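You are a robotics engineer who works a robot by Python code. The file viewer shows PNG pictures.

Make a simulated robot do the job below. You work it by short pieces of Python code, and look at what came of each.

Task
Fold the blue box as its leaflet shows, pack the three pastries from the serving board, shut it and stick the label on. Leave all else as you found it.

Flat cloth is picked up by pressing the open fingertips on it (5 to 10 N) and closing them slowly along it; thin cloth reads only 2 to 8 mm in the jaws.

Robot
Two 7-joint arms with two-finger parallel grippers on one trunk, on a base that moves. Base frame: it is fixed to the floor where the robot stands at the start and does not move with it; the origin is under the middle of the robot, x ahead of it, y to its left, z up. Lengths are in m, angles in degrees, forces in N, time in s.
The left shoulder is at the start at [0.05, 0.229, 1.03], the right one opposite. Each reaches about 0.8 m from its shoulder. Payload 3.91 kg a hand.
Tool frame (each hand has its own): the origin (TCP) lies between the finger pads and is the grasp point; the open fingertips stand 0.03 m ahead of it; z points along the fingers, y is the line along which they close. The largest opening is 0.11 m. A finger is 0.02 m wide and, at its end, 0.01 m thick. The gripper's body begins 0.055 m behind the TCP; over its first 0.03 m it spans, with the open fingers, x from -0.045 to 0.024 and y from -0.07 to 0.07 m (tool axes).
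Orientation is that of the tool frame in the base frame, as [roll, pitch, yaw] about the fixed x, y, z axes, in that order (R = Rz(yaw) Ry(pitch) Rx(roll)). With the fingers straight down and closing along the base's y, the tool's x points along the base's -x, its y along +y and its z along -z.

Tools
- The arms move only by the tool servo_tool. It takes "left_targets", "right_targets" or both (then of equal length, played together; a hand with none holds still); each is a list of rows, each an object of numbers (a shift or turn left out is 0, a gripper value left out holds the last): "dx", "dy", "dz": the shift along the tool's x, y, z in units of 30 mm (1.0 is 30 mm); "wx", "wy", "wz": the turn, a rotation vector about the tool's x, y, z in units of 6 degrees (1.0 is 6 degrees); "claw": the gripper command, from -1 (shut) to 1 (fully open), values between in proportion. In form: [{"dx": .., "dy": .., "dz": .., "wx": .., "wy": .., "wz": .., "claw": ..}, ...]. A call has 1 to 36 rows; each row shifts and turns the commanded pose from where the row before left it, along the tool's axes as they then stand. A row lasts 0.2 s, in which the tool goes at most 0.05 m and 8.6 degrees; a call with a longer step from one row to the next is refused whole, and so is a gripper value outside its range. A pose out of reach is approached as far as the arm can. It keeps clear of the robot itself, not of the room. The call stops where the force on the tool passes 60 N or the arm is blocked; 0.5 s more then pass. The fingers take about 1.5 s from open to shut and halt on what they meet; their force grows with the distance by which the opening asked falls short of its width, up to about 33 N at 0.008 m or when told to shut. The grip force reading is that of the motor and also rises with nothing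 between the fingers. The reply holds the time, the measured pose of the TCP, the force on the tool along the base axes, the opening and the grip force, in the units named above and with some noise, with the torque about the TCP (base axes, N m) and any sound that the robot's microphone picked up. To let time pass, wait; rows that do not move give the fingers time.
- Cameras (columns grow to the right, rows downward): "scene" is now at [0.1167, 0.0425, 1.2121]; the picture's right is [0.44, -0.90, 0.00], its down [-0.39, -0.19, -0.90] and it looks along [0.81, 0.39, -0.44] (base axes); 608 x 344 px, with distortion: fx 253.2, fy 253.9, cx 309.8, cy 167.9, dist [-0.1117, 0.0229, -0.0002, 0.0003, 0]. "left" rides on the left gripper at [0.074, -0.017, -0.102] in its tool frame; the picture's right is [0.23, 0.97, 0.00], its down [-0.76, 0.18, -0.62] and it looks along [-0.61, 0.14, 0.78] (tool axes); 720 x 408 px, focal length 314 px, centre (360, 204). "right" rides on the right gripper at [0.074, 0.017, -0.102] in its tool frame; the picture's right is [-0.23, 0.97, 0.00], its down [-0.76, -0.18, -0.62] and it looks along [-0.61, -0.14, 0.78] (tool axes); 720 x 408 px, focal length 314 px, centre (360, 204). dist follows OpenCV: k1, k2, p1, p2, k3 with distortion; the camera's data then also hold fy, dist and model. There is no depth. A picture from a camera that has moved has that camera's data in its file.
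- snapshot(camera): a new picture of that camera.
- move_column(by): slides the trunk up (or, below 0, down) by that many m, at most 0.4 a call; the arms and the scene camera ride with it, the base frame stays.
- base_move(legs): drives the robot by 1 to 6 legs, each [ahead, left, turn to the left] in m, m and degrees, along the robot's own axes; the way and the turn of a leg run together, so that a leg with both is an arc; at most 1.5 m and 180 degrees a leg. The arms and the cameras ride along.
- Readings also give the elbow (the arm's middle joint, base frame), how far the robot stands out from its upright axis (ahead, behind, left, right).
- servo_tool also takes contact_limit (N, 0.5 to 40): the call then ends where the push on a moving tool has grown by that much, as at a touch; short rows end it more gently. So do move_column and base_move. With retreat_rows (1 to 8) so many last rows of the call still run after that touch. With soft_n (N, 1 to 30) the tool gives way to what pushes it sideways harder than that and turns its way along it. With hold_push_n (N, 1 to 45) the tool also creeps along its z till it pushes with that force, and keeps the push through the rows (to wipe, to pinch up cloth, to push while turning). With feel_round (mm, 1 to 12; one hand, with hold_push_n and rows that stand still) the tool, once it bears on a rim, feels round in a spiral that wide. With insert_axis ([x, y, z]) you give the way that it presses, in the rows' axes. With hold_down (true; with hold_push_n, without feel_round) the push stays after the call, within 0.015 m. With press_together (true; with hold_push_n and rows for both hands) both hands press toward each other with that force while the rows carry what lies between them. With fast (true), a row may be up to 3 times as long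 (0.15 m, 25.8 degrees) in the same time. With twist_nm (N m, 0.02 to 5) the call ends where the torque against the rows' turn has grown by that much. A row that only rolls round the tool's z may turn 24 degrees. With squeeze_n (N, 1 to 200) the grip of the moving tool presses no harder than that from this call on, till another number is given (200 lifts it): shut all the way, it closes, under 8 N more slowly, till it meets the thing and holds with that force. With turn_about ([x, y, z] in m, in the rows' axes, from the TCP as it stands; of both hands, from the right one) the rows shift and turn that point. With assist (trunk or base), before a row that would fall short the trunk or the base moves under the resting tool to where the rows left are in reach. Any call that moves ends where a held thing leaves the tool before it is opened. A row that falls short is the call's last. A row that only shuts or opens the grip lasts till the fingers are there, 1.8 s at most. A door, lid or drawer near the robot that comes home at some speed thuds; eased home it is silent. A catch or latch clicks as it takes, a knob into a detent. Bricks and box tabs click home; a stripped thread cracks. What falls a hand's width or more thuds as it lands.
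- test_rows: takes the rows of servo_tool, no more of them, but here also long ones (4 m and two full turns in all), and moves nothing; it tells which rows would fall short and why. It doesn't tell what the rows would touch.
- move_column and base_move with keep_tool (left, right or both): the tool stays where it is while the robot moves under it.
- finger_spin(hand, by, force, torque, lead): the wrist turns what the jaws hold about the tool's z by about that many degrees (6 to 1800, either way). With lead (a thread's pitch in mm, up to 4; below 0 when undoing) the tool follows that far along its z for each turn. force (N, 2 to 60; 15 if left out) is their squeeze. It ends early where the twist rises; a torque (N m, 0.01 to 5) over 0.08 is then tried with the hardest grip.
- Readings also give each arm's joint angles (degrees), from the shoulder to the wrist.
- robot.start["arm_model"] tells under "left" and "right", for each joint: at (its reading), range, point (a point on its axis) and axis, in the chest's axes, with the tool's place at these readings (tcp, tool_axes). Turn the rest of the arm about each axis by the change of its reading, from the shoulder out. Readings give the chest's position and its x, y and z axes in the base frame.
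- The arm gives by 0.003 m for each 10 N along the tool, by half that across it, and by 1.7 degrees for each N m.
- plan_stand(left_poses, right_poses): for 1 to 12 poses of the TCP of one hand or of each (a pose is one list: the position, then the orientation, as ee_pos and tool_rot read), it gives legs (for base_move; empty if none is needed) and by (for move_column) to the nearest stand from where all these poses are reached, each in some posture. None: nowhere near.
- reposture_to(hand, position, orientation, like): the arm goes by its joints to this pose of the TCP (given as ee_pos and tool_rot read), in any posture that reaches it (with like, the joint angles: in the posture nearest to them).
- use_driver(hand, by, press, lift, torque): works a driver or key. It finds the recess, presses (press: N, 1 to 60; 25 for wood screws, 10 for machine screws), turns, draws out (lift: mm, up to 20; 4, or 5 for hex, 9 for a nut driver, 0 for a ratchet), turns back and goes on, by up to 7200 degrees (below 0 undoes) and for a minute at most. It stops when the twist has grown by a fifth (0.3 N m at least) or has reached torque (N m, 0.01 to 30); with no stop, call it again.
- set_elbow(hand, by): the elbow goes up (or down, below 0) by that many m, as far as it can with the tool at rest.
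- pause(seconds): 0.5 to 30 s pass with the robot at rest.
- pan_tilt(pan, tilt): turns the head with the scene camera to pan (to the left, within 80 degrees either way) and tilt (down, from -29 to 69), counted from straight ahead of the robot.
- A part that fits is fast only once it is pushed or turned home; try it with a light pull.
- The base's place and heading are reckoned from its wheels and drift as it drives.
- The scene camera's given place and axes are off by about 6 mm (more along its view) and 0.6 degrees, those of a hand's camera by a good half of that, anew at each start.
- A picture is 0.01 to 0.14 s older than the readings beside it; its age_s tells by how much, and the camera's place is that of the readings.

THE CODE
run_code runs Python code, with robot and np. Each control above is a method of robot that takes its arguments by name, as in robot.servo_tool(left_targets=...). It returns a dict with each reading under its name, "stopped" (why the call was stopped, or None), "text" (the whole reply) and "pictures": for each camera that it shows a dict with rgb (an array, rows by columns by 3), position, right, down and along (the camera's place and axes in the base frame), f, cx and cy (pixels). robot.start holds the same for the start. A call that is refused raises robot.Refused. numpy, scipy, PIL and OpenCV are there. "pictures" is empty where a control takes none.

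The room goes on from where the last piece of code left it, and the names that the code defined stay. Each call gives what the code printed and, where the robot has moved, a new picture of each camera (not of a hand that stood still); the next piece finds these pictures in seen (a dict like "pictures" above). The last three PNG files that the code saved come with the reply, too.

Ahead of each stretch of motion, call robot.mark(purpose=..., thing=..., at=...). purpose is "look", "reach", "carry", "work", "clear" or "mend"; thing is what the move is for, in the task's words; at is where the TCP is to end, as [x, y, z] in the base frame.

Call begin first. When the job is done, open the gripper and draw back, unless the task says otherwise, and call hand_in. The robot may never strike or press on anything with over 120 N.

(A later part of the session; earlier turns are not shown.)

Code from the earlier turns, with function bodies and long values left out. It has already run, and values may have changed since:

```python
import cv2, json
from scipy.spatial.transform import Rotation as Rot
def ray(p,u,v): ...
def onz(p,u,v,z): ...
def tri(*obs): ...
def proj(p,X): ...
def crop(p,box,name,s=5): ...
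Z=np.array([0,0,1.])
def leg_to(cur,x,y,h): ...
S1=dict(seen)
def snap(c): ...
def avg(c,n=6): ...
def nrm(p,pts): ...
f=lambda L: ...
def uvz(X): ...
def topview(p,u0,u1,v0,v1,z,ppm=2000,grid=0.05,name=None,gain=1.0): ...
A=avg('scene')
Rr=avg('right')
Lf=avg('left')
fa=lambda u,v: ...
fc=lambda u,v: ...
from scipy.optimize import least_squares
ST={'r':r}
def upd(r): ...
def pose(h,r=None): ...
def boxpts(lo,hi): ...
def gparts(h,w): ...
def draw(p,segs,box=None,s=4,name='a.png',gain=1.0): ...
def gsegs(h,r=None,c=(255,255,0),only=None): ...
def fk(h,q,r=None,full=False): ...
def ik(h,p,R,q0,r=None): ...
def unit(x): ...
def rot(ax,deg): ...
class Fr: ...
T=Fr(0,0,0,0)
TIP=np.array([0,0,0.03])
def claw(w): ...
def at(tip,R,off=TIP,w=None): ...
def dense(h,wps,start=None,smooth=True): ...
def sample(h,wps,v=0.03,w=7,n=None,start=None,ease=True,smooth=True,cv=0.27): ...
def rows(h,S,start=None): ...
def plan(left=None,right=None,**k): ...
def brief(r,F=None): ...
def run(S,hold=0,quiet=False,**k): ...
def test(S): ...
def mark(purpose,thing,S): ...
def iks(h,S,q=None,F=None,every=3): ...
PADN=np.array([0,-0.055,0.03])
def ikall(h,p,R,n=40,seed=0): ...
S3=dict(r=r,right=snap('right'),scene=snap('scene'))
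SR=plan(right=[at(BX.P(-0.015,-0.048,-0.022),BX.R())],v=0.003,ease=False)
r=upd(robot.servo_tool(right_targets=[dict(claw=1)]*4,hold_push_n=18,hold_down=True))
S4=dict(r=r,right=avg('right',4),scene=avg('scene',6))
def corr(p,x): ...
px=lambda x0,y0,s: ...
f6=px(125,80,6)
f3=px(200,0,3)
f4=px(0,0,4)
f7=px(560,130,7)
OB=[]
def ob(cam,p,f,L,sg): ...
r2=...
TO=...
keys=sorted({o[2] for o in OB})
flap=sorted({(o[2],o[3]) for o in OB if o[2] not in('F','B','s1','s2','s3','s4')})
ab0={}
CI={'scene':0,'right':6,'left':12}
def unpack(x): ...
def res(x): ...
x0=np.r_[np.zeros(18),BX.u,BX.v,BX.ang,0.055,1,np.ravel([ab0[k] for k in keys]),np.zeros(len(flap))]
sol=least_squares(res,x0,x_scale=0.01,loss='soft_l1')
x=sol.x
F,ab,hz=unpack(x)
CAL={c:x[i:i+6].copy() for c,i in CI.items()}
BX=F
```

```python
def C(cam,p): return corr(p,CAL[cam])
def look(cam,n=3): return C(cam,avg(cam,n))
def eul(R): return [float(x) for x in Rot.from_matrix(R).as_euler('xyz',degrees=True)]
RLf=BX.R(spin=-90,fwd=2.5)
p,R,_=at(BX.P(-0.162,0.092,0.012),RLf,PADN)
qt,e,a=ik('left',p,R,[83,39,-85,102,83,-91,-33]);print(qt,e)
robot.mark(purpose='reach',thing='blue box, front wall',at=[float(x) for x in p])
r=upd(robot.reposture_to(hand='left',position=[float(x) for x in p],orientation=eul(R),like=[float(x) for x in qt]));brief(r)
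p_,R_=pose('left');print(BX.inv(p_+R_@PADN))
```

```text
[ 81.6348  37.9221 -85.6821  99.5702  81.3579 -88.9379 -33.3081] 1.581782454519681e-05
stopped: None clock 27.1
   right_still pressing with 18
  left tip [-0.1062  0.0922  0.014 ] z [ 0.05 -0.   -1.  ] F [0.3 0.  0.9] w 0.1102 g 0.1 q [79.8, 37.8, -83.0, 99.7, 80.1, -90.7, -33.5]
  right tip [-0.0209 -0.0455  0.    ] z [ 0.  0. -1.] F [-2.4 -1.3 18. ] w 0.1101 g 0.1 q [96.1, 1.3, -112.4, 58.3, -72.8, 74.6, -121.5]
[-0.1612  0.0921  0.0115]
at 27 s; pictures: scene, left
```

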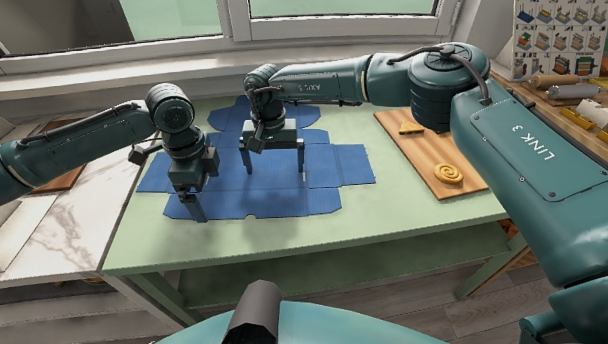

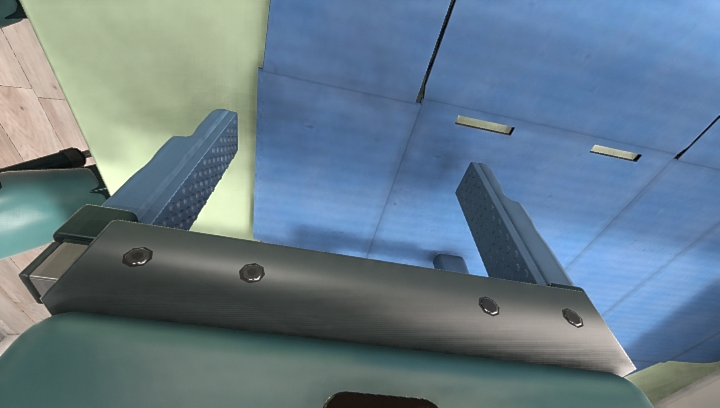

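```python
S5=dict(r=r,left=avg('left',4))
DM=dict(W=0.0775,Le=0.118,Ls=0.120,H=0.077,Hb=0.0755,Hs=0.0775,Br=0.008,Hi=0.0735,Ll=0.110,Dl=0.146,Tk=0.073)
def panels(F,an):
    g=lambda k:an.get(k,0.0);D=DM;W=D['W'];out={}
    def Tm(o,ax,deg):
        R=rot(ax,deg);o=np.array(o,float);M=np.eye(4);M[:3,:3]=R;M[:3,3]=o-R@o;return M
    def put(n,M,pts): 
        X=np.c_[np.array(pts),np.zeros(len(pts)),np.ones(len(pts))]@M.T;out[n]=F.P(X[:,:3])
    I=np.eye(4);Le,Ls=D['Le'],D['Ls']
    put('bottom',I,[(-W,-Ls),(-W,Ls),(W,Ls),(W,-Ls)])
    Mf=Tm((-W,0,0),(0,1,0),g('front'));Mb=Tm((W,0,0),(0,-1,0),g('back'))
    ft=-W-D['H'];bt=W+D['Hb'];lt=bt+D['Dl'];Ll=D['Ll']
    put('front',Mf,[(-W,-Le),(ft,-Le),(ft,Le),(-W,Le)]);put('back',Mb,[(W,-Le),(bt,-Le),(bt,Le),(W,Le)])
    Ml=Mb@Tm((bt,0,0),(0,-1,0),g('lid'));put('lid',Ml,[(bt,-Ll),(lt,-Ll),(lt,Ll),(bt,Ll)])
    Mt=Ml@Tm((lt,0,0),(0,-1,0),g('tuck'));put('tuck',Mt,[(lt,-0.107),(lt+D['Tk']-.01,-0.107),(lt+D['Tk'],-0.097),(lt+D['Tk'],0.097),(lt+D['Tk']-.01,0.107),(lt,0.107)])
    for s,n in((1,'L'),(-1,'R')):
        put('ef'+n,Mf@Tm((0,s*Le,0),(s,0,0),g('ef'+n)),[(-W-.003,s*Le),(-W-.003,s*.189),(-.137,s*.189),(-.149,s*.166),(ft+.002,s*Le)])
        put('eb'+n,Mb@Tm((0,s*Le,0),(s,0,0),g('eb'+n)),[(W+.003,s*Le),(W+.003,s*.189),(.135,s*.189),(.147,s*.166),(bt-.002,s*Le)])
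        put('d'+n,Ml@Tm((0,s*Ll,0),(s,0,0),g('d'+n)),[(bt+.004,s*Ll),(.17,s*.135),(.192,s*.159),(.22,s*.177),(.272,s*.177),(lt-.006,s*Ll)])
        M1=Tm((0,s*Ls,0),(s,0,0),g('s'+n));b1=Ls+D['Hs'];b2=b1+D['Br'];b3=b2+D['Hi']
        put('s'+n,M1,[(-W,s*Ls),(-W,s*b1),(W,s*b1),(W,s*Ls)])
        M2=M1@Tm((0,s*b1,0),(s,0,0),g('i'+n)/2);M3=M2@Tm((0,s*b2,0),(s,0,0),g('i'+n)/2)
        put('br'+n,M2,[(-.073,s*b1),(-.073,s*b2),(.073,s*b2),(.073,s*b1)])
        put('i'+n,M3,[(-.072,s*b2),(-.0705,s*b3),(.0705,s*b3),(.072,s*b2)])
    return out
def bsegs(F,an,c=(255,60,60),only=None):
    S=[]
    for n,X in panels(F,an).items():
        if only and n not in only: continue
        S+=[(X[i],X[(i+1)%len(X)],c) for i in range(len(X))]
    return S
AN={}
draw(C('left',S5['left']),bsegs(BX,AN)+gsegs('left',only=['tip'])+gsegs('right',only=['tip']),(160,0,720,300),3,'a.png')
crop(S5['left'],(380,60,720,180),'b.png',5)
```

```text
at 27 s; pictures: a.png, b.png
```

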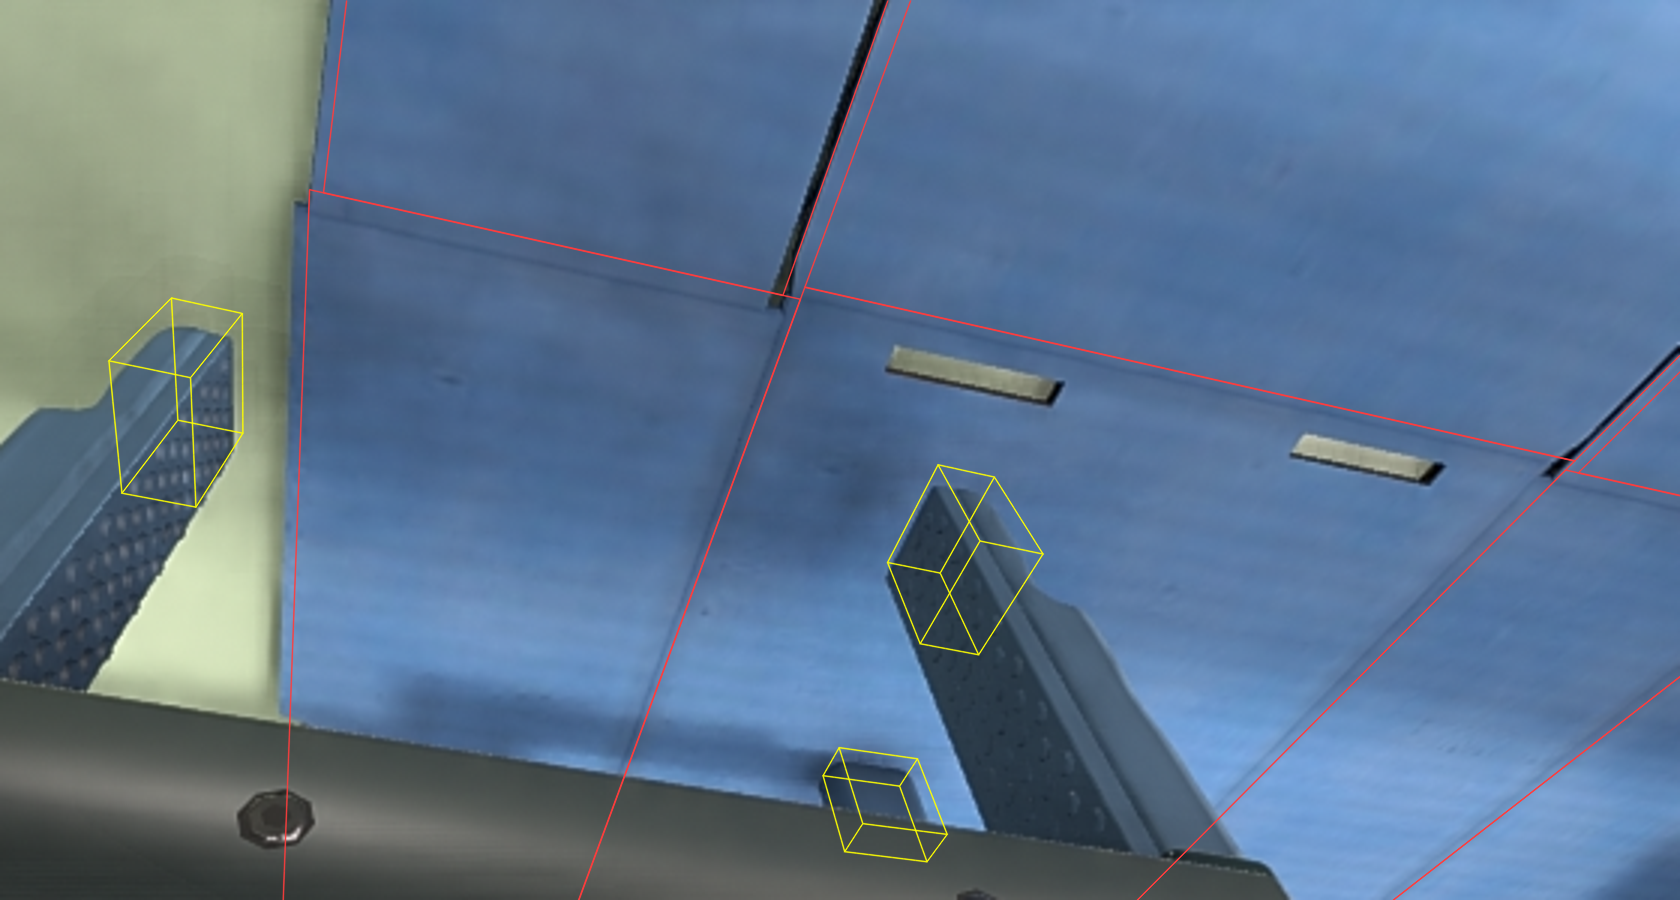

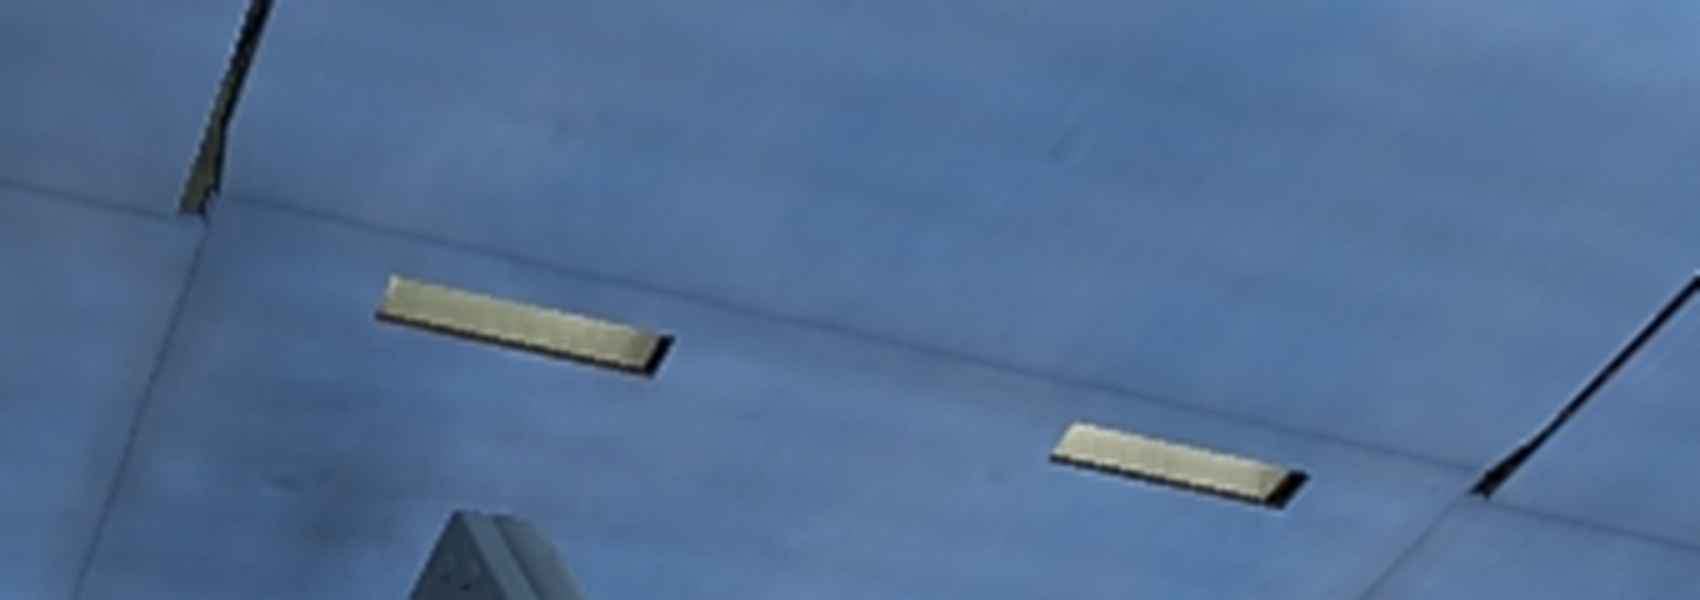

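```python
rs=robot.snapshot(camera='left');print([k for k in rs])
print(rs.get('left_ee_pos'),ST['r']['left_ee_pos'],rs.get('left_tool_rot'),ST['r']['left_tool_rot'])
for pic,rr in ((Lf,r2),(S5['left'],S5['r']),(rs['pictures']['left'],rs if 'left_ee_pos' in rs else S5['r'])):
    P_,Q=pose('left',rr);print(Q.T@(pic['position']-P_),Q.T@pic['along'],Q.T@pic['right'])
for pic,rr in ((Rr,r2),(S4['right'],S4['r'])):
    P_,Q=pose('right',rr);print(Q.T@(pic['position']-P_),Q.T@pic['along'],Q.T@pic['right'])
for o in TO:
    c,p,rr,h,(tx,ty),uv=o;P_,Q=pose(h,rr);print(c,proj(C(c,p),P_+Q@[tx*x[22],ty*x[21],0.03])[0]-uv)
```

```text
['stopped', 'text', 'taken', 'pictures']
None [0.9193, 0.5343, 0.8065] None [177.4, 0.1, 66.8]
[ 0.076  -0.018  -0.1002] [-0.6053  0.141   0.7834] [0.2281 0.9736 0.0008]
[ 0.0732 -0.0187 -0.1023] [-0.604   0.1434  0.7841] [ 0.2295  0.9733 -0.0012]
[ 0.0732 -0.0187 -0.1023] [-0.604   0.1434  0.7841] [ 0.2295  0.9733 -0.0012]
[ 0.074   0.0176 -0.1003] [-0.6066 -0.1431  0.7821] [-0.2272  0.9738  0.0019]
[ 0.074   0.0166 -0.1018] [-0.6074 -0.1425  0.7816] [-0.2269  0.9739  0.0012]
right [ 0.1368 -0.3102]
right [-0.1439  0.0025]
right [0.1863 0.5718]
right [-0.2224  0.141 ]
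left [ 0.2425 -0.2226]
left [-0.0141  0.0584]
left [0.1659 0.1654]
left [-0.2293 -0.0578]
scene [0.4588 0.2968]
scene [ 0.1064 -0.0909]
scene [0.1619 0.7202]
scene [-0.46    0.6916]
at 27 s; pictures: none, as the robot has not moved
```

```python
def camM(p):
    M=np.stack([p['right'],p['down'],p['along']],1);u_,s_,vt=np.linalg.svd(M);return u_@vt
MT={}
for h in('left','right'):
    P_,Q=pose(h,robot.start);pic=robot.start['pictures'][h];MT[h]=(Q.T@(pic['position']-P_),Q.T@camM(pic));print(MT[h])
def toolof(h,pic):
    Q=camM(pic)@MT[h][1].T;return pic['position']-Q@MT[h][0],Q
def rd(h,pic):
    P_,Q=toolof(h,pic);return {h+'_ee_pos':list(P_),h+'_tool_rot':eul(Q)}
def settle(*hs):
    r=dict(ST['r'])
    for h in hs or('left','right'): r.update(rd(h,snap(h)))
    ST['r']=r
TO=[(c,p,rd(h,{id(Rr):Rr,id(Lf):Lf,id(A):Rr,id(S4['scene']):S4['right']}[id(p)]),h,t,uv) for c,p,rr,h,t,uv in TO]
ob('left',S5['left'],px(380,60,5),[('F',1,207,216),('s2',1,384,297),('s1',1,663,357),('s3',1,1062,441),('s4',1,1295,490),('B',1,1468,494)],0.5)
ob('left',S5['left'],px(160,0,3),[('ft',1,295,202)],0.5)
sol=least_squares(res,x,x_scale=0.01,loss='soft_l1');x=sol.x
print(np.sqrt(np.mean(sol.fun**2)));print(x[:18].reshape(3,6));print(x[18:23])
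F,ab,hz=unpack(x)
for k in keys: print(k,ab[k],[float(round(hz[(k,s)]*1000,1)) for s in(-1,1) if (k,s) in hz])
CAL={c:x[i:i+6].copy() for c,i in CI.items()};BX=F
settle();p_,R_=pose('left');print(BX.inv(p_+R_@PADN));p_,R_=pose('right');print(BX.inv(p_+R_@TIP))
draw(C('left',S5['left']),bsegs(BX,AN)+gsegs('left',only=['tip'])+gsegs('right',only=['tip']),(160,0,720,300),3,'a.png')
```

```text
(array([ 0.0743, -0.0163, -0.0994]), array([[ 0.226 , -0.7635, -0.6049],
       [ 0.9741,  0.1769,  0.1407],
       [-0.0004, -0.6211,  0.7838]]))
(array([ 0.0732,  0.017 , -0.1014]), array([[-0.2281, -0.7601, -0.6084],
       [ 0.9736, -0.1792, -0.1412],
       [-0.0017, -0.6246,  0.781 ]]))
0.7117303597005821
[[ 0.005   0.004  -0.007   0.0043  0.0013 -0.0041]
 [-0.002  -0.0031 -0.0001 -0.0079  0.0017 -0.0068]
 [ 0.0013  0.0033 -0.0029  0.006  -0.     -0.0017]]
[ 0.8148  0.6795 -5.8508  0.0558  0.9617]
B [0.0775 0.1178] []
F [-0.0775  0.1178] []
b1 [0.1336 0.1892] [1.4, 0.9]
b2 [0.1464 0.1653] [0.4, 1.6]
d1 [0.2197 0.1766] [1.1, 0.8]
d2 [0.2722 0.1769] [1.8, 0.9]
e1 [-0.1364  0.1885] [0.9, 0.1]
e2 [-0.1485  0.1657] [-0.2, -2.6]
ft [-0.1545  0.1172] [1.2, -1.0]
ib [0.0692 0.2793] [0.7, 0.1]
if [-0.0717  0.2779] [1.1, 1.2]
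lh [0.1524 0.1094] [0.5, 1.4]
lt [0.2957 0.1107] [2.1, 0.6]
n [-0.1555  0.0117] [2.5, 0.8]
s1 [-0.0255  0.1141] []
s2 [-0.0572  0.1137] []
s3 [0.0241 0.1142] []
s4 [0.0556 0.1144] []
tk [0.3703 0.1044] [1.0]
wb [0.0754 0.1983] [1.3, 0.7]
wf [-0.079   0.1971] [1.6, -0.4]
[-0.1603  0.0914  0.0142]
[-0.0193 -0.046   0.0004]
at 27 s; pictures: a.png
```

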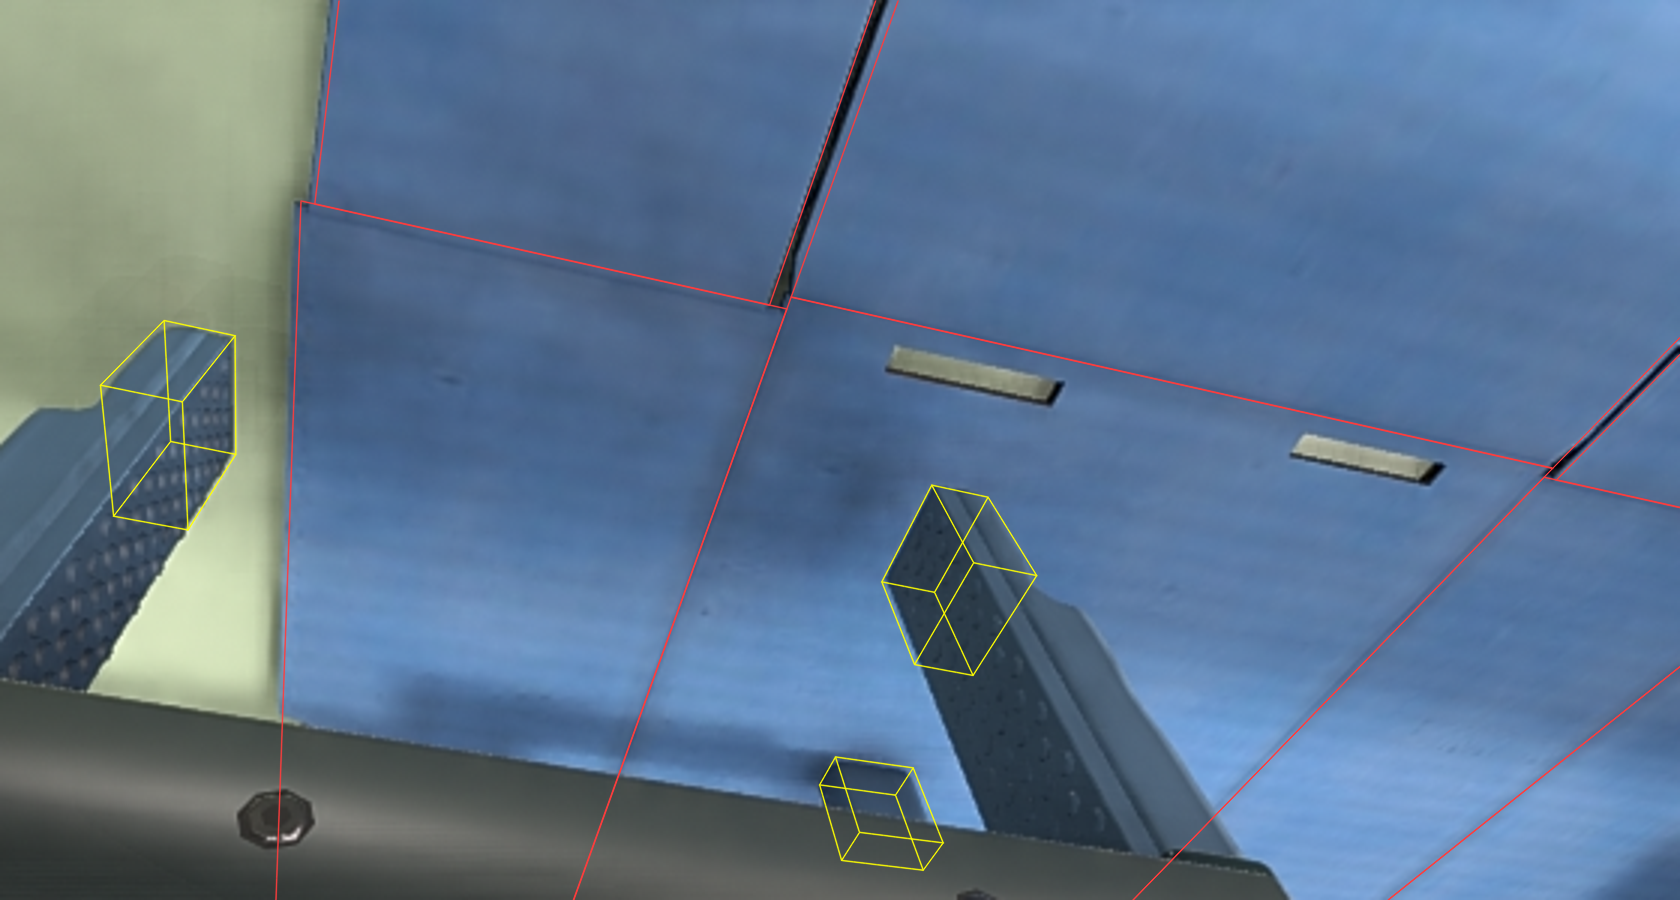

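```python
for nm,pic in (('S2',Rr),('S4',S4['right']),('now',snap('right'))): print(nm,pic['position'],pic['along'])
print(S4['r']['right_ee_pos'],S5['r']['right_ee_pos'])
for nm,pic in (('S2',A),('S3',S3['scene']),('S4',S4['scene']),('now',snap('scene')),('seen',seen.get('scene'))): 
    if pic: print(nm,pic['position'],pic['along'])
for rr in (S3['r'],S4['r'],S5['r']): print(rr['chest position'],rr['chest axes'],rr['head pan, tilt'])
for h,pic,rr in (('right',S3['right'],S3['r']),('right',S1['right'],dict(right_ee_pos=[0.8773, 0.9032, 0.9916],right_tool_rot=[-180.0, 0.1, 161.7])),('left',S1['left'],dict(left_ee_pos=[0.9038, 1.3344, 0.9092],left_tool_rot=[-179.9, 0.0, 161.6]))):
    P_,Q=pose(h,rr);print(h,Q.T@(pic['position']-P_),Q.T@pic['along'],Q.T@pic['right'])
print(rs['text'])
```

```text
S2 [0.74   0.4146 1.0924] [ 0.5311 -0.3286 -0.781 ]
S4 [0.883  0.4183 0.8941] [ 0.5032 -0.3727 -0.7797]
now [0.883  0.4183 0.8942] [ 0.5029 -0.3726 -0.7799]
[0.9446, 0.3736, 0.7925] [0.9446, 0.3736, 0.7925]
S2 [0.5282 0.4946 1.1828] [ 0.6445 -0.3222 -0.6934]
S3 [0.5281 0.4946 1.1839] [ 0.6444 -0.3223 -0.6934]
S4 [0.5266 0.4952 1.1843] [ 0.6457 -0.3227 -0.6921]
now [0.5268 0.4951 1.1833] [ 0.6455 -0.3227 -0.6922]
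seen [0.5268 0.4951 1.1833] [ 0.6455 -0.3227 -0.6922]
[0.4231, 0.5428, 1.0314] [[0.9483, -0.3174, 0.0001], [0.3174, 0.9483, 0.0], [-0.0001, 0.0, 1.0]] [-8.1, 43.9]
[0.4219, 0.5432, 1.0327] [[0.9483, -0.3174, 0.0019], [0.3174, 0.9483, 0.0], [-0.0018, 0.0006, 1.0]] [-8.1, 43.9]
[0.4218, 0.5425, 1.0305] [[0.9483, -0.3174, 0.0017], [0.3174, 0.9483, 0.0], [-0.0017, 0.0006, 1.0]] [-8.1, 43.9]
right [ 0.0733  0.0179 -0.1029] [-0.6073 -0.1419  0.7817] [-0.2267  0.974   0.0008]
right [ 0.0737  0.0174 -0.1016] [-0.6058 -0.1418  0.7829] [-0.227   0.9738  0.0008]
left [ 0.0744 -0.0165 -0.1008] [-0.6072  0.1409  0.7821] [ 0.2259  0.9741 -0.    ]
taken
at 27 s; pictures: none, as the robot has not moved
```

```python
for h,s in(('left',-1),('right',1)):
    al=unit([-0.6065,-0.1418*s,0.7823]);ri=np.array([-0.227*s,0.9739,0.0]);ri=unit(ri-al*(ri@al))
    MT[h]=(np.array([0.0738,0.0172*s,-0.1018]),np.stack([ri,np.cross(al,ri),al],1))
def fromtool(h,pic,rr):
    P_,Q=pose(h,rr);q=dict(pic);q['position']=P_+Q@MT[h][0];q['right'],q['down'],q['along']=(Q@MT[h][1]).T;return q
OB0=list(OB);TO0=list(TO)
RRs={id(Rr):r2,id(Lf):r2,id(S4['right']):S4['r'],id(S5['left']):S5['r'],id(A):r2,id(S4['scene']):S4['r']}
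out={}
for var in('given','tool'):
    if var=='given':
        OB=OB0;TO=[(c,p,rd(h,{id(Rr):Rr,id(Lf):Lf,id(A):Rr,id(S4['scene']):S4['right']}[id(p)]),h,t,uv) for c,p,rr,h,t,uv in TO0]
    else:
        g_=lambda c,p: p if c=='scene' else fromtool(c,p,RRs[id(p)])
        OB=[(c,g_(c,p),k,s,uv,sg) for c,p,k,s,uv,sg in OB0];TO=[(c,g_(c,p),RRs[id(p)],h,t,uv) for c,p,rr,h,t,uv in TO0]
    sol=least_squares(res,x,x_scale=0.01,loss='soft_l1');out[var]=sol.x
    print(var,sol.cost);print(sol.x[:18].reshape(3,6));print(sol.x[18:23])
```

```text
given 41.82954063721397
[[ 0.0051  0.0041 -0.0089  0.0048  0.001  -0.0038]
 [-0.0017 -0.0024 -0.0009 -0.0073  0.0019 -0.0068]
 [ 0.0014  0.0004 -0.0034 -0.003   0.0043  0.0004]]
[ 0.8156  0.6801 -5.8702  0.0565  0.9744]
tool 32.47588486917337
[[ 0.0051  0.0019 -0.0101  0.0016  0.001  -0.0023]
 [-0.0017 -0.0017 -0.0005 -0.0041  0.001  -0.0062]
 [ 0.0012  0.0009 -0.0032  0.0023  0.0044  0.0005]]
[ 0.816   0.6805 -5.972   0.0564  0.9707]
at 27 s; pictures: none, as the robot has not moved
```

```python
x=out['tool'];F,ab,hz=unpack(x);CAL={c:x[i:i+6].copy() for c,i in CI.items()};BX=F
ST['r']=S5['r']
def C(cam,p,r=None): return corr(p if cam=='scene' else fromtool(cam,p,r or ST['r']),CAL[cam])
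def pt(h,off=TIP,F=None):
    p_,R_=pose(h);return (F or BX).inv(p_+R_@np.array(off))
RLf=BX.R(spin=-90,fwd=2.5)
print(pt('left',PADN))
SR=plan(left=[at(BX.P(-0.159,0.092,-0.005),RLf,PADN)],v=0.002,ease=False)
mark('reach','blue box, front wall',SR)
r=run(SR,contact_limit=2.5);h0=pt('left',PADN);print(h0)
SR=plan(left=[at(BX.P(-0.150,0.092,h0[2]+0.0002),RLf,PADN)],v=0.0015,ease=False)
r=run(SR,contact_limit=5);print(pt('left',PADN))
```

```text
[-0.1595  0.0912  0.0115]
stopped: stopped in row 9 (left hand): the force on the tool changed by as much as was asked; the commanded pose now lies on the row's line, as far along as the tool got clock 29.5
   right_still pressing with 18
   left joints allow a turn about the tool's z of [140.0, -210.0]
   stopped in row 9 (left hand) the force on the tool changed by as much as was asked; the commanded pose now lies on the row's line, as far along as the tool got
  left tip [-0.106   0.0914  0.    ] z [ 0.04  0.   -1.  ] F [-0.2  0.1  0.1] w 0.1102 g 0.1 q [78.4, 37.7, -83.5, 99.2, 78.8, -89.5, -33.7]
  right tip [-0.0193 -0.0465  0.    ] z [ 0.  0. -1.] F [-2.  -0.3 17.4] w 0.1101 g 0.0 q [96.1, 1.3, -112.4, 58.3, -72.8, 74.6, -121.5]
[-0.1609  0.0914 -0.0023]
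stopped: stopped in row 7 (left hand): the force on the tool changed by as much as was asked; the commanded pose now lies on the row's line, as far along as the tool got clock 31.5
   right_still pressing with 18
   left joints allow a turn about the tool's z of [130.0, -210.0]
   stopped in row 7 (left hand) the force on the tool changed by as much as was asked; the commanded pose now lies on the row's line, as far along as the tool got
  left tip [-0.0996  0.0934  0.0008] z [ 0.04  0.   -1.  ] F [-0.5  0.2  0.2] w 0.1102 g 0.2 q [78.4, 37.3, -83.4, 97.7, 78.8, -89.5, -34.9]
  right tip [-0.0197 -0.0473  0.0004] z [ 0.01 -0.   -1.  ] F [-0.  -0.8 18.1] w 0.1098 g 0.1 q [96.1, 1.3, -112.4, 58.3, -72.8, 74.5, -121.2]
[-0.1545  0.0936 -0.0015]
at 32 s; pictures: scene, left
```

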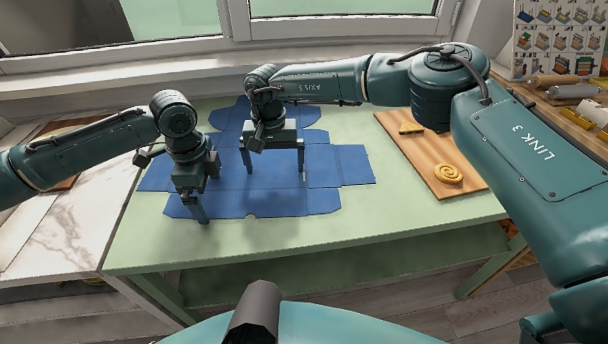

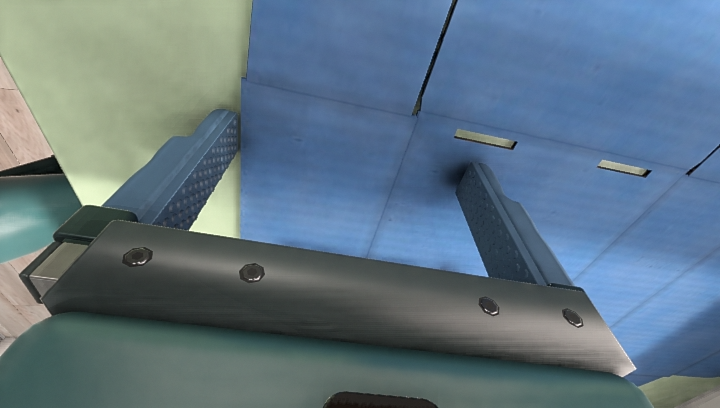

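```python
def arcpt(th,rad,hinge=-0.0775,hz=-0.0012,dn=0.001):
    t=np.radians(th);return hinge-rad*np.cos(t)-dn*np.sin(t),hz+rad*np.sin(t)-dn*np.cos(t)
W_=[at(BX.P(-0.1543,0.093,-0.0024),RLf,PADN),at(BX.P(-0.1528,0.093,-0.0024),RLf,PADN)]
for th in (2,5,9,14,20,26,33,40):
    a_,h_=arcpt(th,0.0752);W_.append(at(BX.P(a_,0.093,h_),RLf,PADN))
SR={'left':[(p,R,1.0) for p,R,_ in W_]}
mark('work','blue box, front wall',SR)
r=run(SR,hold=2);print(pt('left',PADN),np.array(r['left_mean force'])@BX.M)
```

```text
stopped: None clock 34.0
   left_mean force [-0.14, -0.29, 0.26]
   right_mean force [-1.01, -1.16, 17.64]
   right_still pressing with 18
   left joints allow a turn about the tool's z of [130.0, -210.0]
  left tip [-0.0801  0.0902  0.0488] z [ 0.05 -0.   -1.  ] F [ 1.2 -0.6  0. ] w 0.1102 g 0.0 q [82.9, 34.9, -80.4, 93.6, 82.5, -94.4, -37.0]
  right tip [-0.0197 -0.0473  0.0004] z [ 0.01 -0.   -1.  ] F [-0.8 -1.5 17.4] w 0.1098 g 0.1 q [96.1, 1.3, -112.4, 58.3, -72.8, 74.5, -121.2]
[-0.1351  0.0903  0.0463] [-0.0146 -0.3217  0.26  ]
at 34 s; pictures: scene, left
```

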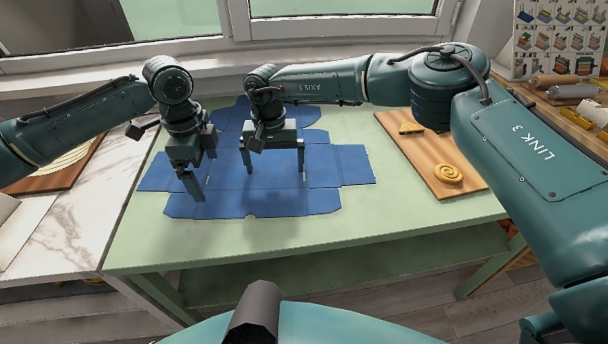

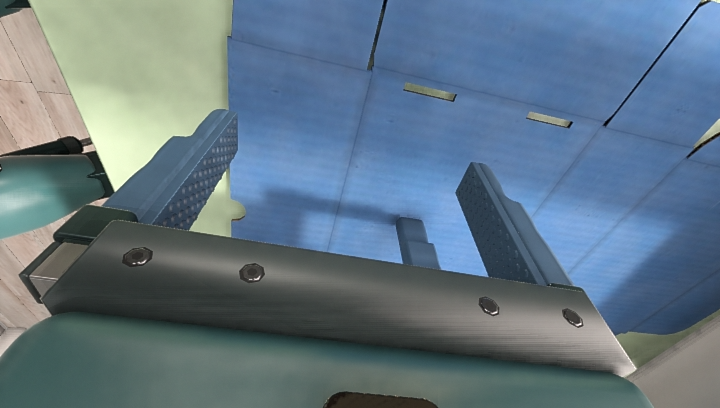

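```python
L=look('left');Sc=look('scene',6)
draw(L,bsegs(BX,AN),(160,0,720,300),3,'a.png')
draw(Sc,bsegs(BX,AN),(125,130,390,230),6,'b.png')
print(r['text'])
```

```text
clock: 34.0
left_ee_pos: [0.9413, 0.5237, 0.8413]
left_tool_rot: [177.4, 0.0, 66.7]
left_ft_force: [0.9, -1.0, 0.0]
left_mean force: [-0.14, -0.29, 0.26]
left_torque: [0.02, -0.01, -0.02]
left_width: 0.1102
left_grasp_force: 0.0
left_joint angles: [82.9, 34.9, -80.4, 93.6, 82.5, -94.4, -37.0]
left_elbow: [0.8459, 0.8138, 0.9998]
right_ee_pos: [0.9438, 0.3731, 0.7929]
right_tool_rot: [180.0, 0.4, 156.2]
right_ft_force: [-1.3, -1.1, 17.4]
right_mean force: [-1.01, -1.16, 17.64]
right_still pressing with: 18
right_torque: [-0.14, 0.12, -0.04]
right_width: 0.1098
right_grasp_force: 0.1
right_joint angles: [96.1, 1.3, -112.4, 58.3, -72.8, 74.5, -121.2]
right_elbow: [0.6964, 0.2216, 1.0562]
left joints allow a turn about the tool's z of: [130.0, -210.0]
trunk travel left (down, up): [-0.25, 0.253]
robot x, y, heading: [0.4227, 0.5421, -18.3]
stands out: [0.595, 0.295, 0.456, 0.295]
chest position: [0.4218, 0.5424, 1.0305]
chest axes: [[0.9483, -0.3174, 0.0016], [0.3174, 0.9483, 0.0001], [-0.0016, 0.0004, 1.0]]
head pan, tilt: [-8.1, 43.9]
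at 34 s; pictures: a.png, b.png
```

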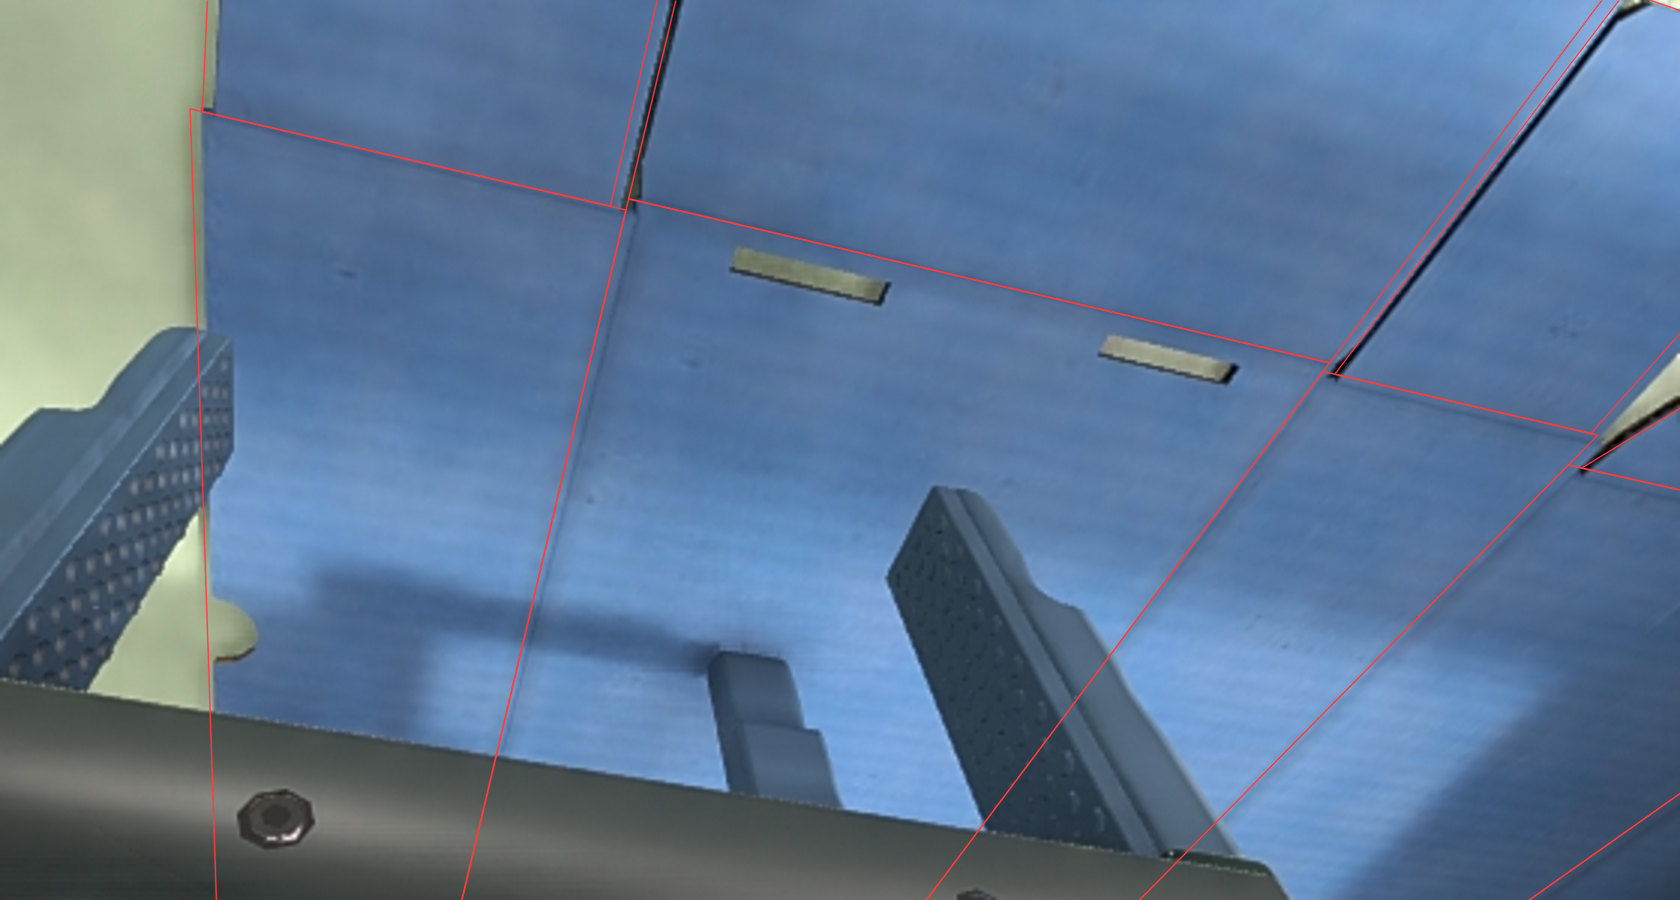

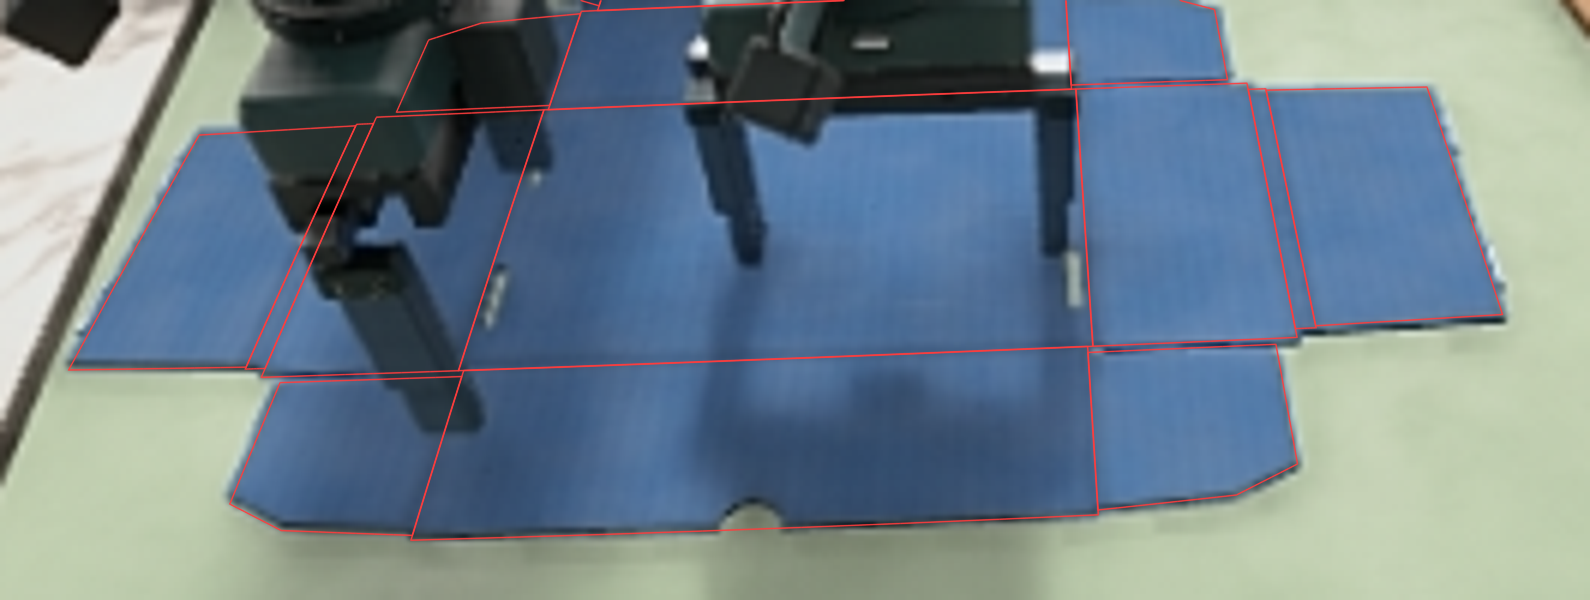

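```python
SR=plan(left=[at(BX.P(-0.152,0.086,0.02),RLf,PADN),at(BX.P(-0.1565,0.084,0.003),RLf,PADN)])
mark('mend','blue box, front wall',SR)
r=run(SR,quiet=True);print(pt('left',PADN))
r=upd(robot.servo_tool(left_targets=[dict(dz=0.05)]*6,contact_limit=2));print(r['stopped'],pt('left',PADN))
try:
    r=upd(robot.servo_tool(left_targets=[dict(dy=0.03,dz=0.005)]*3+[dict(dy=0)]*3,hold_push_n=4,insert_axis=[0,1,0]));brief(r);print(pt('left',PADN))
except robot.Refused as e: print('refused',e)
```

```text
[-0.1574  0.0841  0.001 ]
stopped in row 5 (left hand): the force on the tool changed by as much as was asked; the commanded pose now lies on the row's line, as far along as the tool got [-0.1579  0.0858 -0.0023]
stopped: None clock 37.8
   left_mean force [-3.25, 1.26, 0.22]
   right_mean force [-0.5, -1.34, 17.43]
   right_still pressing with 18
   left joints allow a turn about the tool's z of [130.0, -210.0]
  left tip [-0.0977  0.0863 -0.0004] z [ 0.04  0.   -1.  ] F [-3.1  1.7 -0.6] w 0.1102 g 0.0 q [77.7, 35.8, -82.4, 96.7, 78.4, -90.4, -34.4]
  right tip [-0.0196 -0.0472  0.0004] z [ 0.01 -0.   -1.  ] F [-0.3 -2.  19.4] w 0.1098 g 0.1 q [96.1, 1.3, -112.4, 58.3, -72.8, 74.5, -121.2]
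[-0.1526  0.0861 -0.0026]
at 38 s; pictures: scene, left
```

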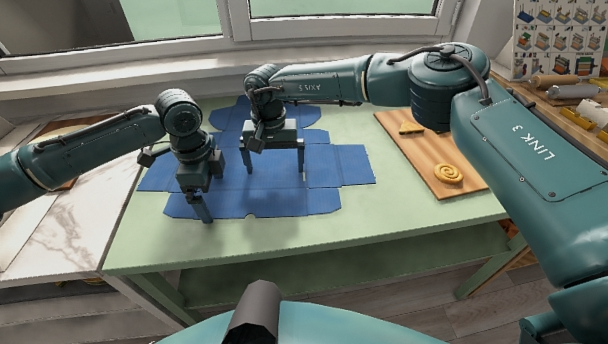

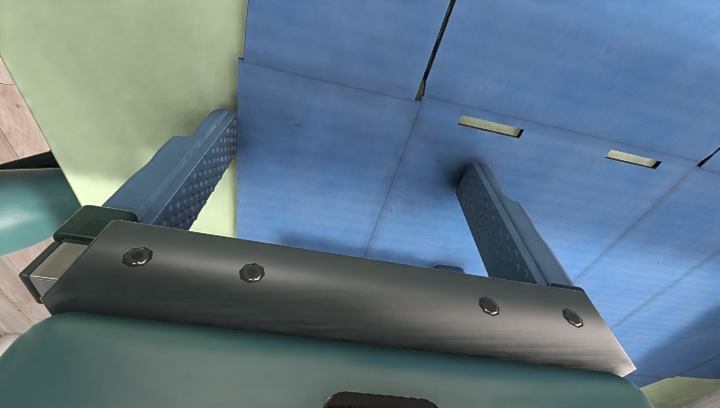

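```python
def relrows(h,D,F=None):
    _,R=pose(h);F=F or BX
    return [dict(zip(('dx','dy','dz'),[float(v) for v in R.T@(F.M@np.array(d,float))/0.03])) for d in D]
hs=np.array([0,0.001,0.003,0.006,0.0105,0.015]);as_=0.077-np.sqrt(0.077**2-hs**2)
D=np.diff(np.stack([as_,0*hs,hs],1),axis=0)
robot.mark(purpose='work',thing='blue box, front wall',at=[float(v) for v in pose('left')[0]+0.015*Z])
r=upd(robot.servo_tool(left_targets=relrows('left',D)+[dict(dy=0)]*2,hold_push_n=4,insert_axis=[0,1,0]));brief(r);print(pt('left',PADN))
```

```text
stopped: None clock 39.6
   left_mean force [-0.06, -0.16, -0.26]
   right_mean force [-0.84, -1.39, 17.76]
   right_still pressing with 18
   left joints allow a turn about the tool's z of [130.0, -210.0]
  left tip [-0.0933  0.0864  0.0167] z [ 0.04  0.   -1.  ] F [-0.1  0.5  0.9] w 0.1102 g 0.1 q [79.0, 35.6, -81.3, 96.5, 79.4, -91.8, -34.4]
  right tip [-0.0196 -0.0472  0.0004] z [ 0.01 -0.   -1.  ] F [-1.5 -1.2 17.5] w 0.1098 g 0.1 q [96.1, 1.3, -112.4, 58.3, -72.8, 74.5, -121.2]
[-0.1482  0.0861  0.0143]
at 40 s; pictures: scene, left
```

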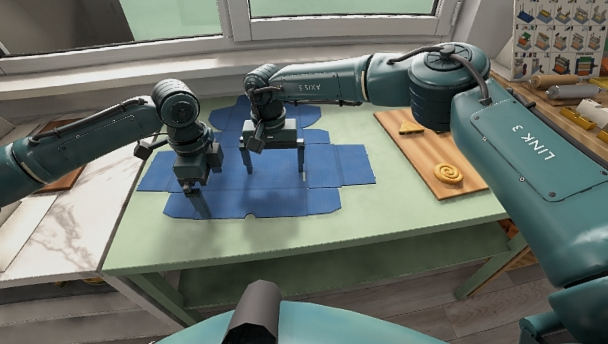

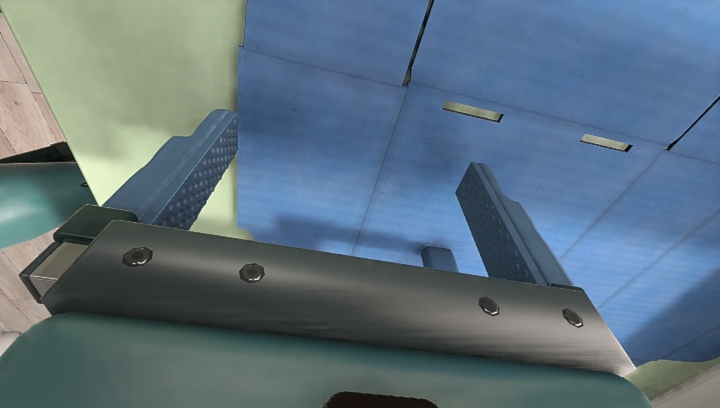

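```python
Sc=look('scene',6)
def edge_pts(p,u_guess,vs,z=0.760,rng=0.02):
    out=[]
    for v in vs:
        us=np.arange(u_guess-rng,u_guess+rng,0.0003);X=T.P(np.stack([us,0*us+v,0*us+z],1));uv=proj(p,X).astype(np.float32)
        g=cv2.remap(p['rgb'].astype(np.float32).mean(2),uv[None,:,0],uv[None,:,1],cv2.INTER_CUBIC)[0]
        d=np.convolve(np.gradient(g),np.ones(7)/7,'same');out.append((v,us[np.argmax(d[5:-5])+5]))
    return np.array(out)
e=edge_pts(Sc,0.58,np.arange(0.0,0.95,0.1));print(e.T);print(np.polyfit(e[:,0],e[:,1],1))
e2=edge_pts(C('right',Rr,r2),0.58,np.arange(0.2,0.45,0.05));print(e2.T)
e3=edge_pts(C('left',S5['left'],S5['r']),0.58,np.arange(0.7,0.82,0.03));print(e3.T)
print(BX.u,BX.v,BX.ang)
topview(Sc,0.55,1.25,-0.15,1.05,0.7615,1300,name='a.png');
```

```text
[[0.     0.1    0.2    0.3    0.4    0.5    0.6    0.7    0.8    0.9   ]
 [0.5876 0.5786 0.5837 0.584  0.5837 0.5843 0.5849 0.5837 0.5699 0.5849]]
[-0.005   0.5848]
[[0.2    0.25   0.3    0.35   0.4   ]
 [0.5615 0.5708 0.584  0.5843 0.5642]]
[[0.7    0.73   0.76   0.79  ]
 [0.5669 0.5831 0.5858 0.5867]]
0.8160243723810121 0.6804524031062111 -5.97200463482127
at 40 s; pictures: a.png
```

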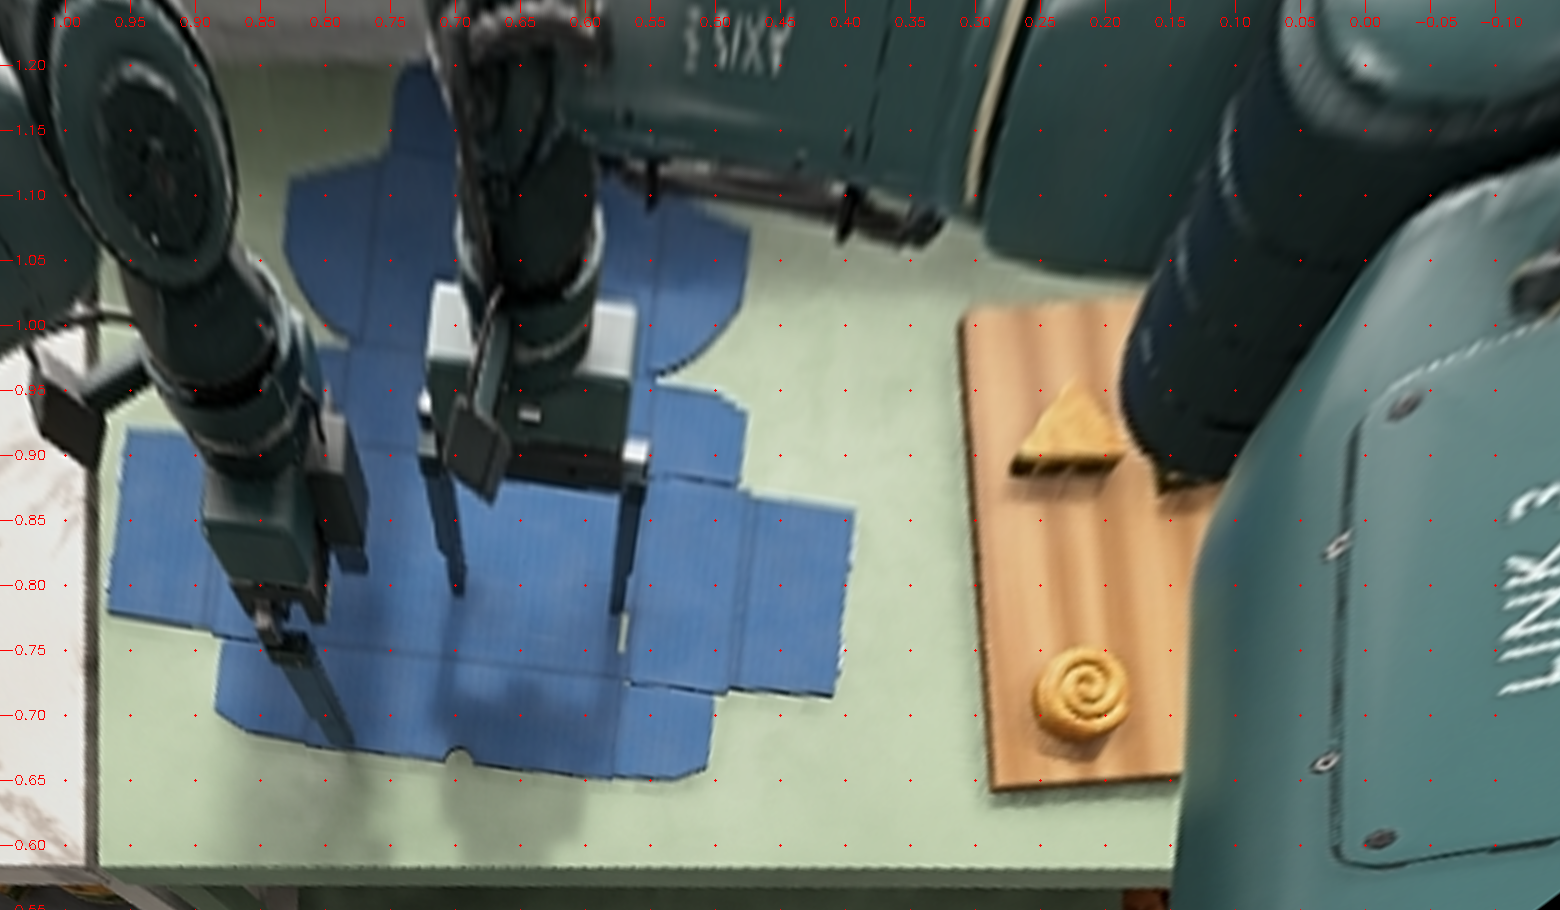

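```python
def carry(h,F0,F1,start=None):
    p,R=start or pose(h);return (F1.P(F0.inv(p)),F1.M@F0.M.T@R,None)
B0=Fr(0.8168,0.6805,0.7625,-6.6);B1=Fr(0.7185,0.66,0.7625,0)
SR=plan(right=[carry('right',B0,B1)],v=0.014,w=2)
mark('work','blue box',SR)
r=run(SR,hold=2,hold_push_n=12,hold_down=True,quiet=True);BX=B1;brief(r)
Sc=look('scene',6);draw(Sc,bsegs(BX,AN),(115,100,400,270),6,'a.png')
```

```text
stopped: None clock 41.9
   left_mean force [0.18, 0.01, 0.03]
   right_mean force [5.39, -0.3, 12.16]
   right_still pressing with 12
   right joints allow a turn about the tool's z of [300.0, -60.0]
  left tip [0.0138 0.1165 0.0164] z [ 0.04 -0.   -1.  ] F [-0.5  0.2  0.2] w 0.1102 g 0.0 q [79.1, 35.7, -81.3, 96.6, 79.4, -91.9, -34.4]
  right tip [-0.0182 -0.0455  0.0005] z [ 0.01 -0.   -1.  ] F [ 5.1  1.8 15. ] w 0.1098 g 0.2 q [101.7, 13.2, -113.8, 89.8, -78.2, 69.3, -109.2]
at 42 s; pictures: scene, right, a.png
```

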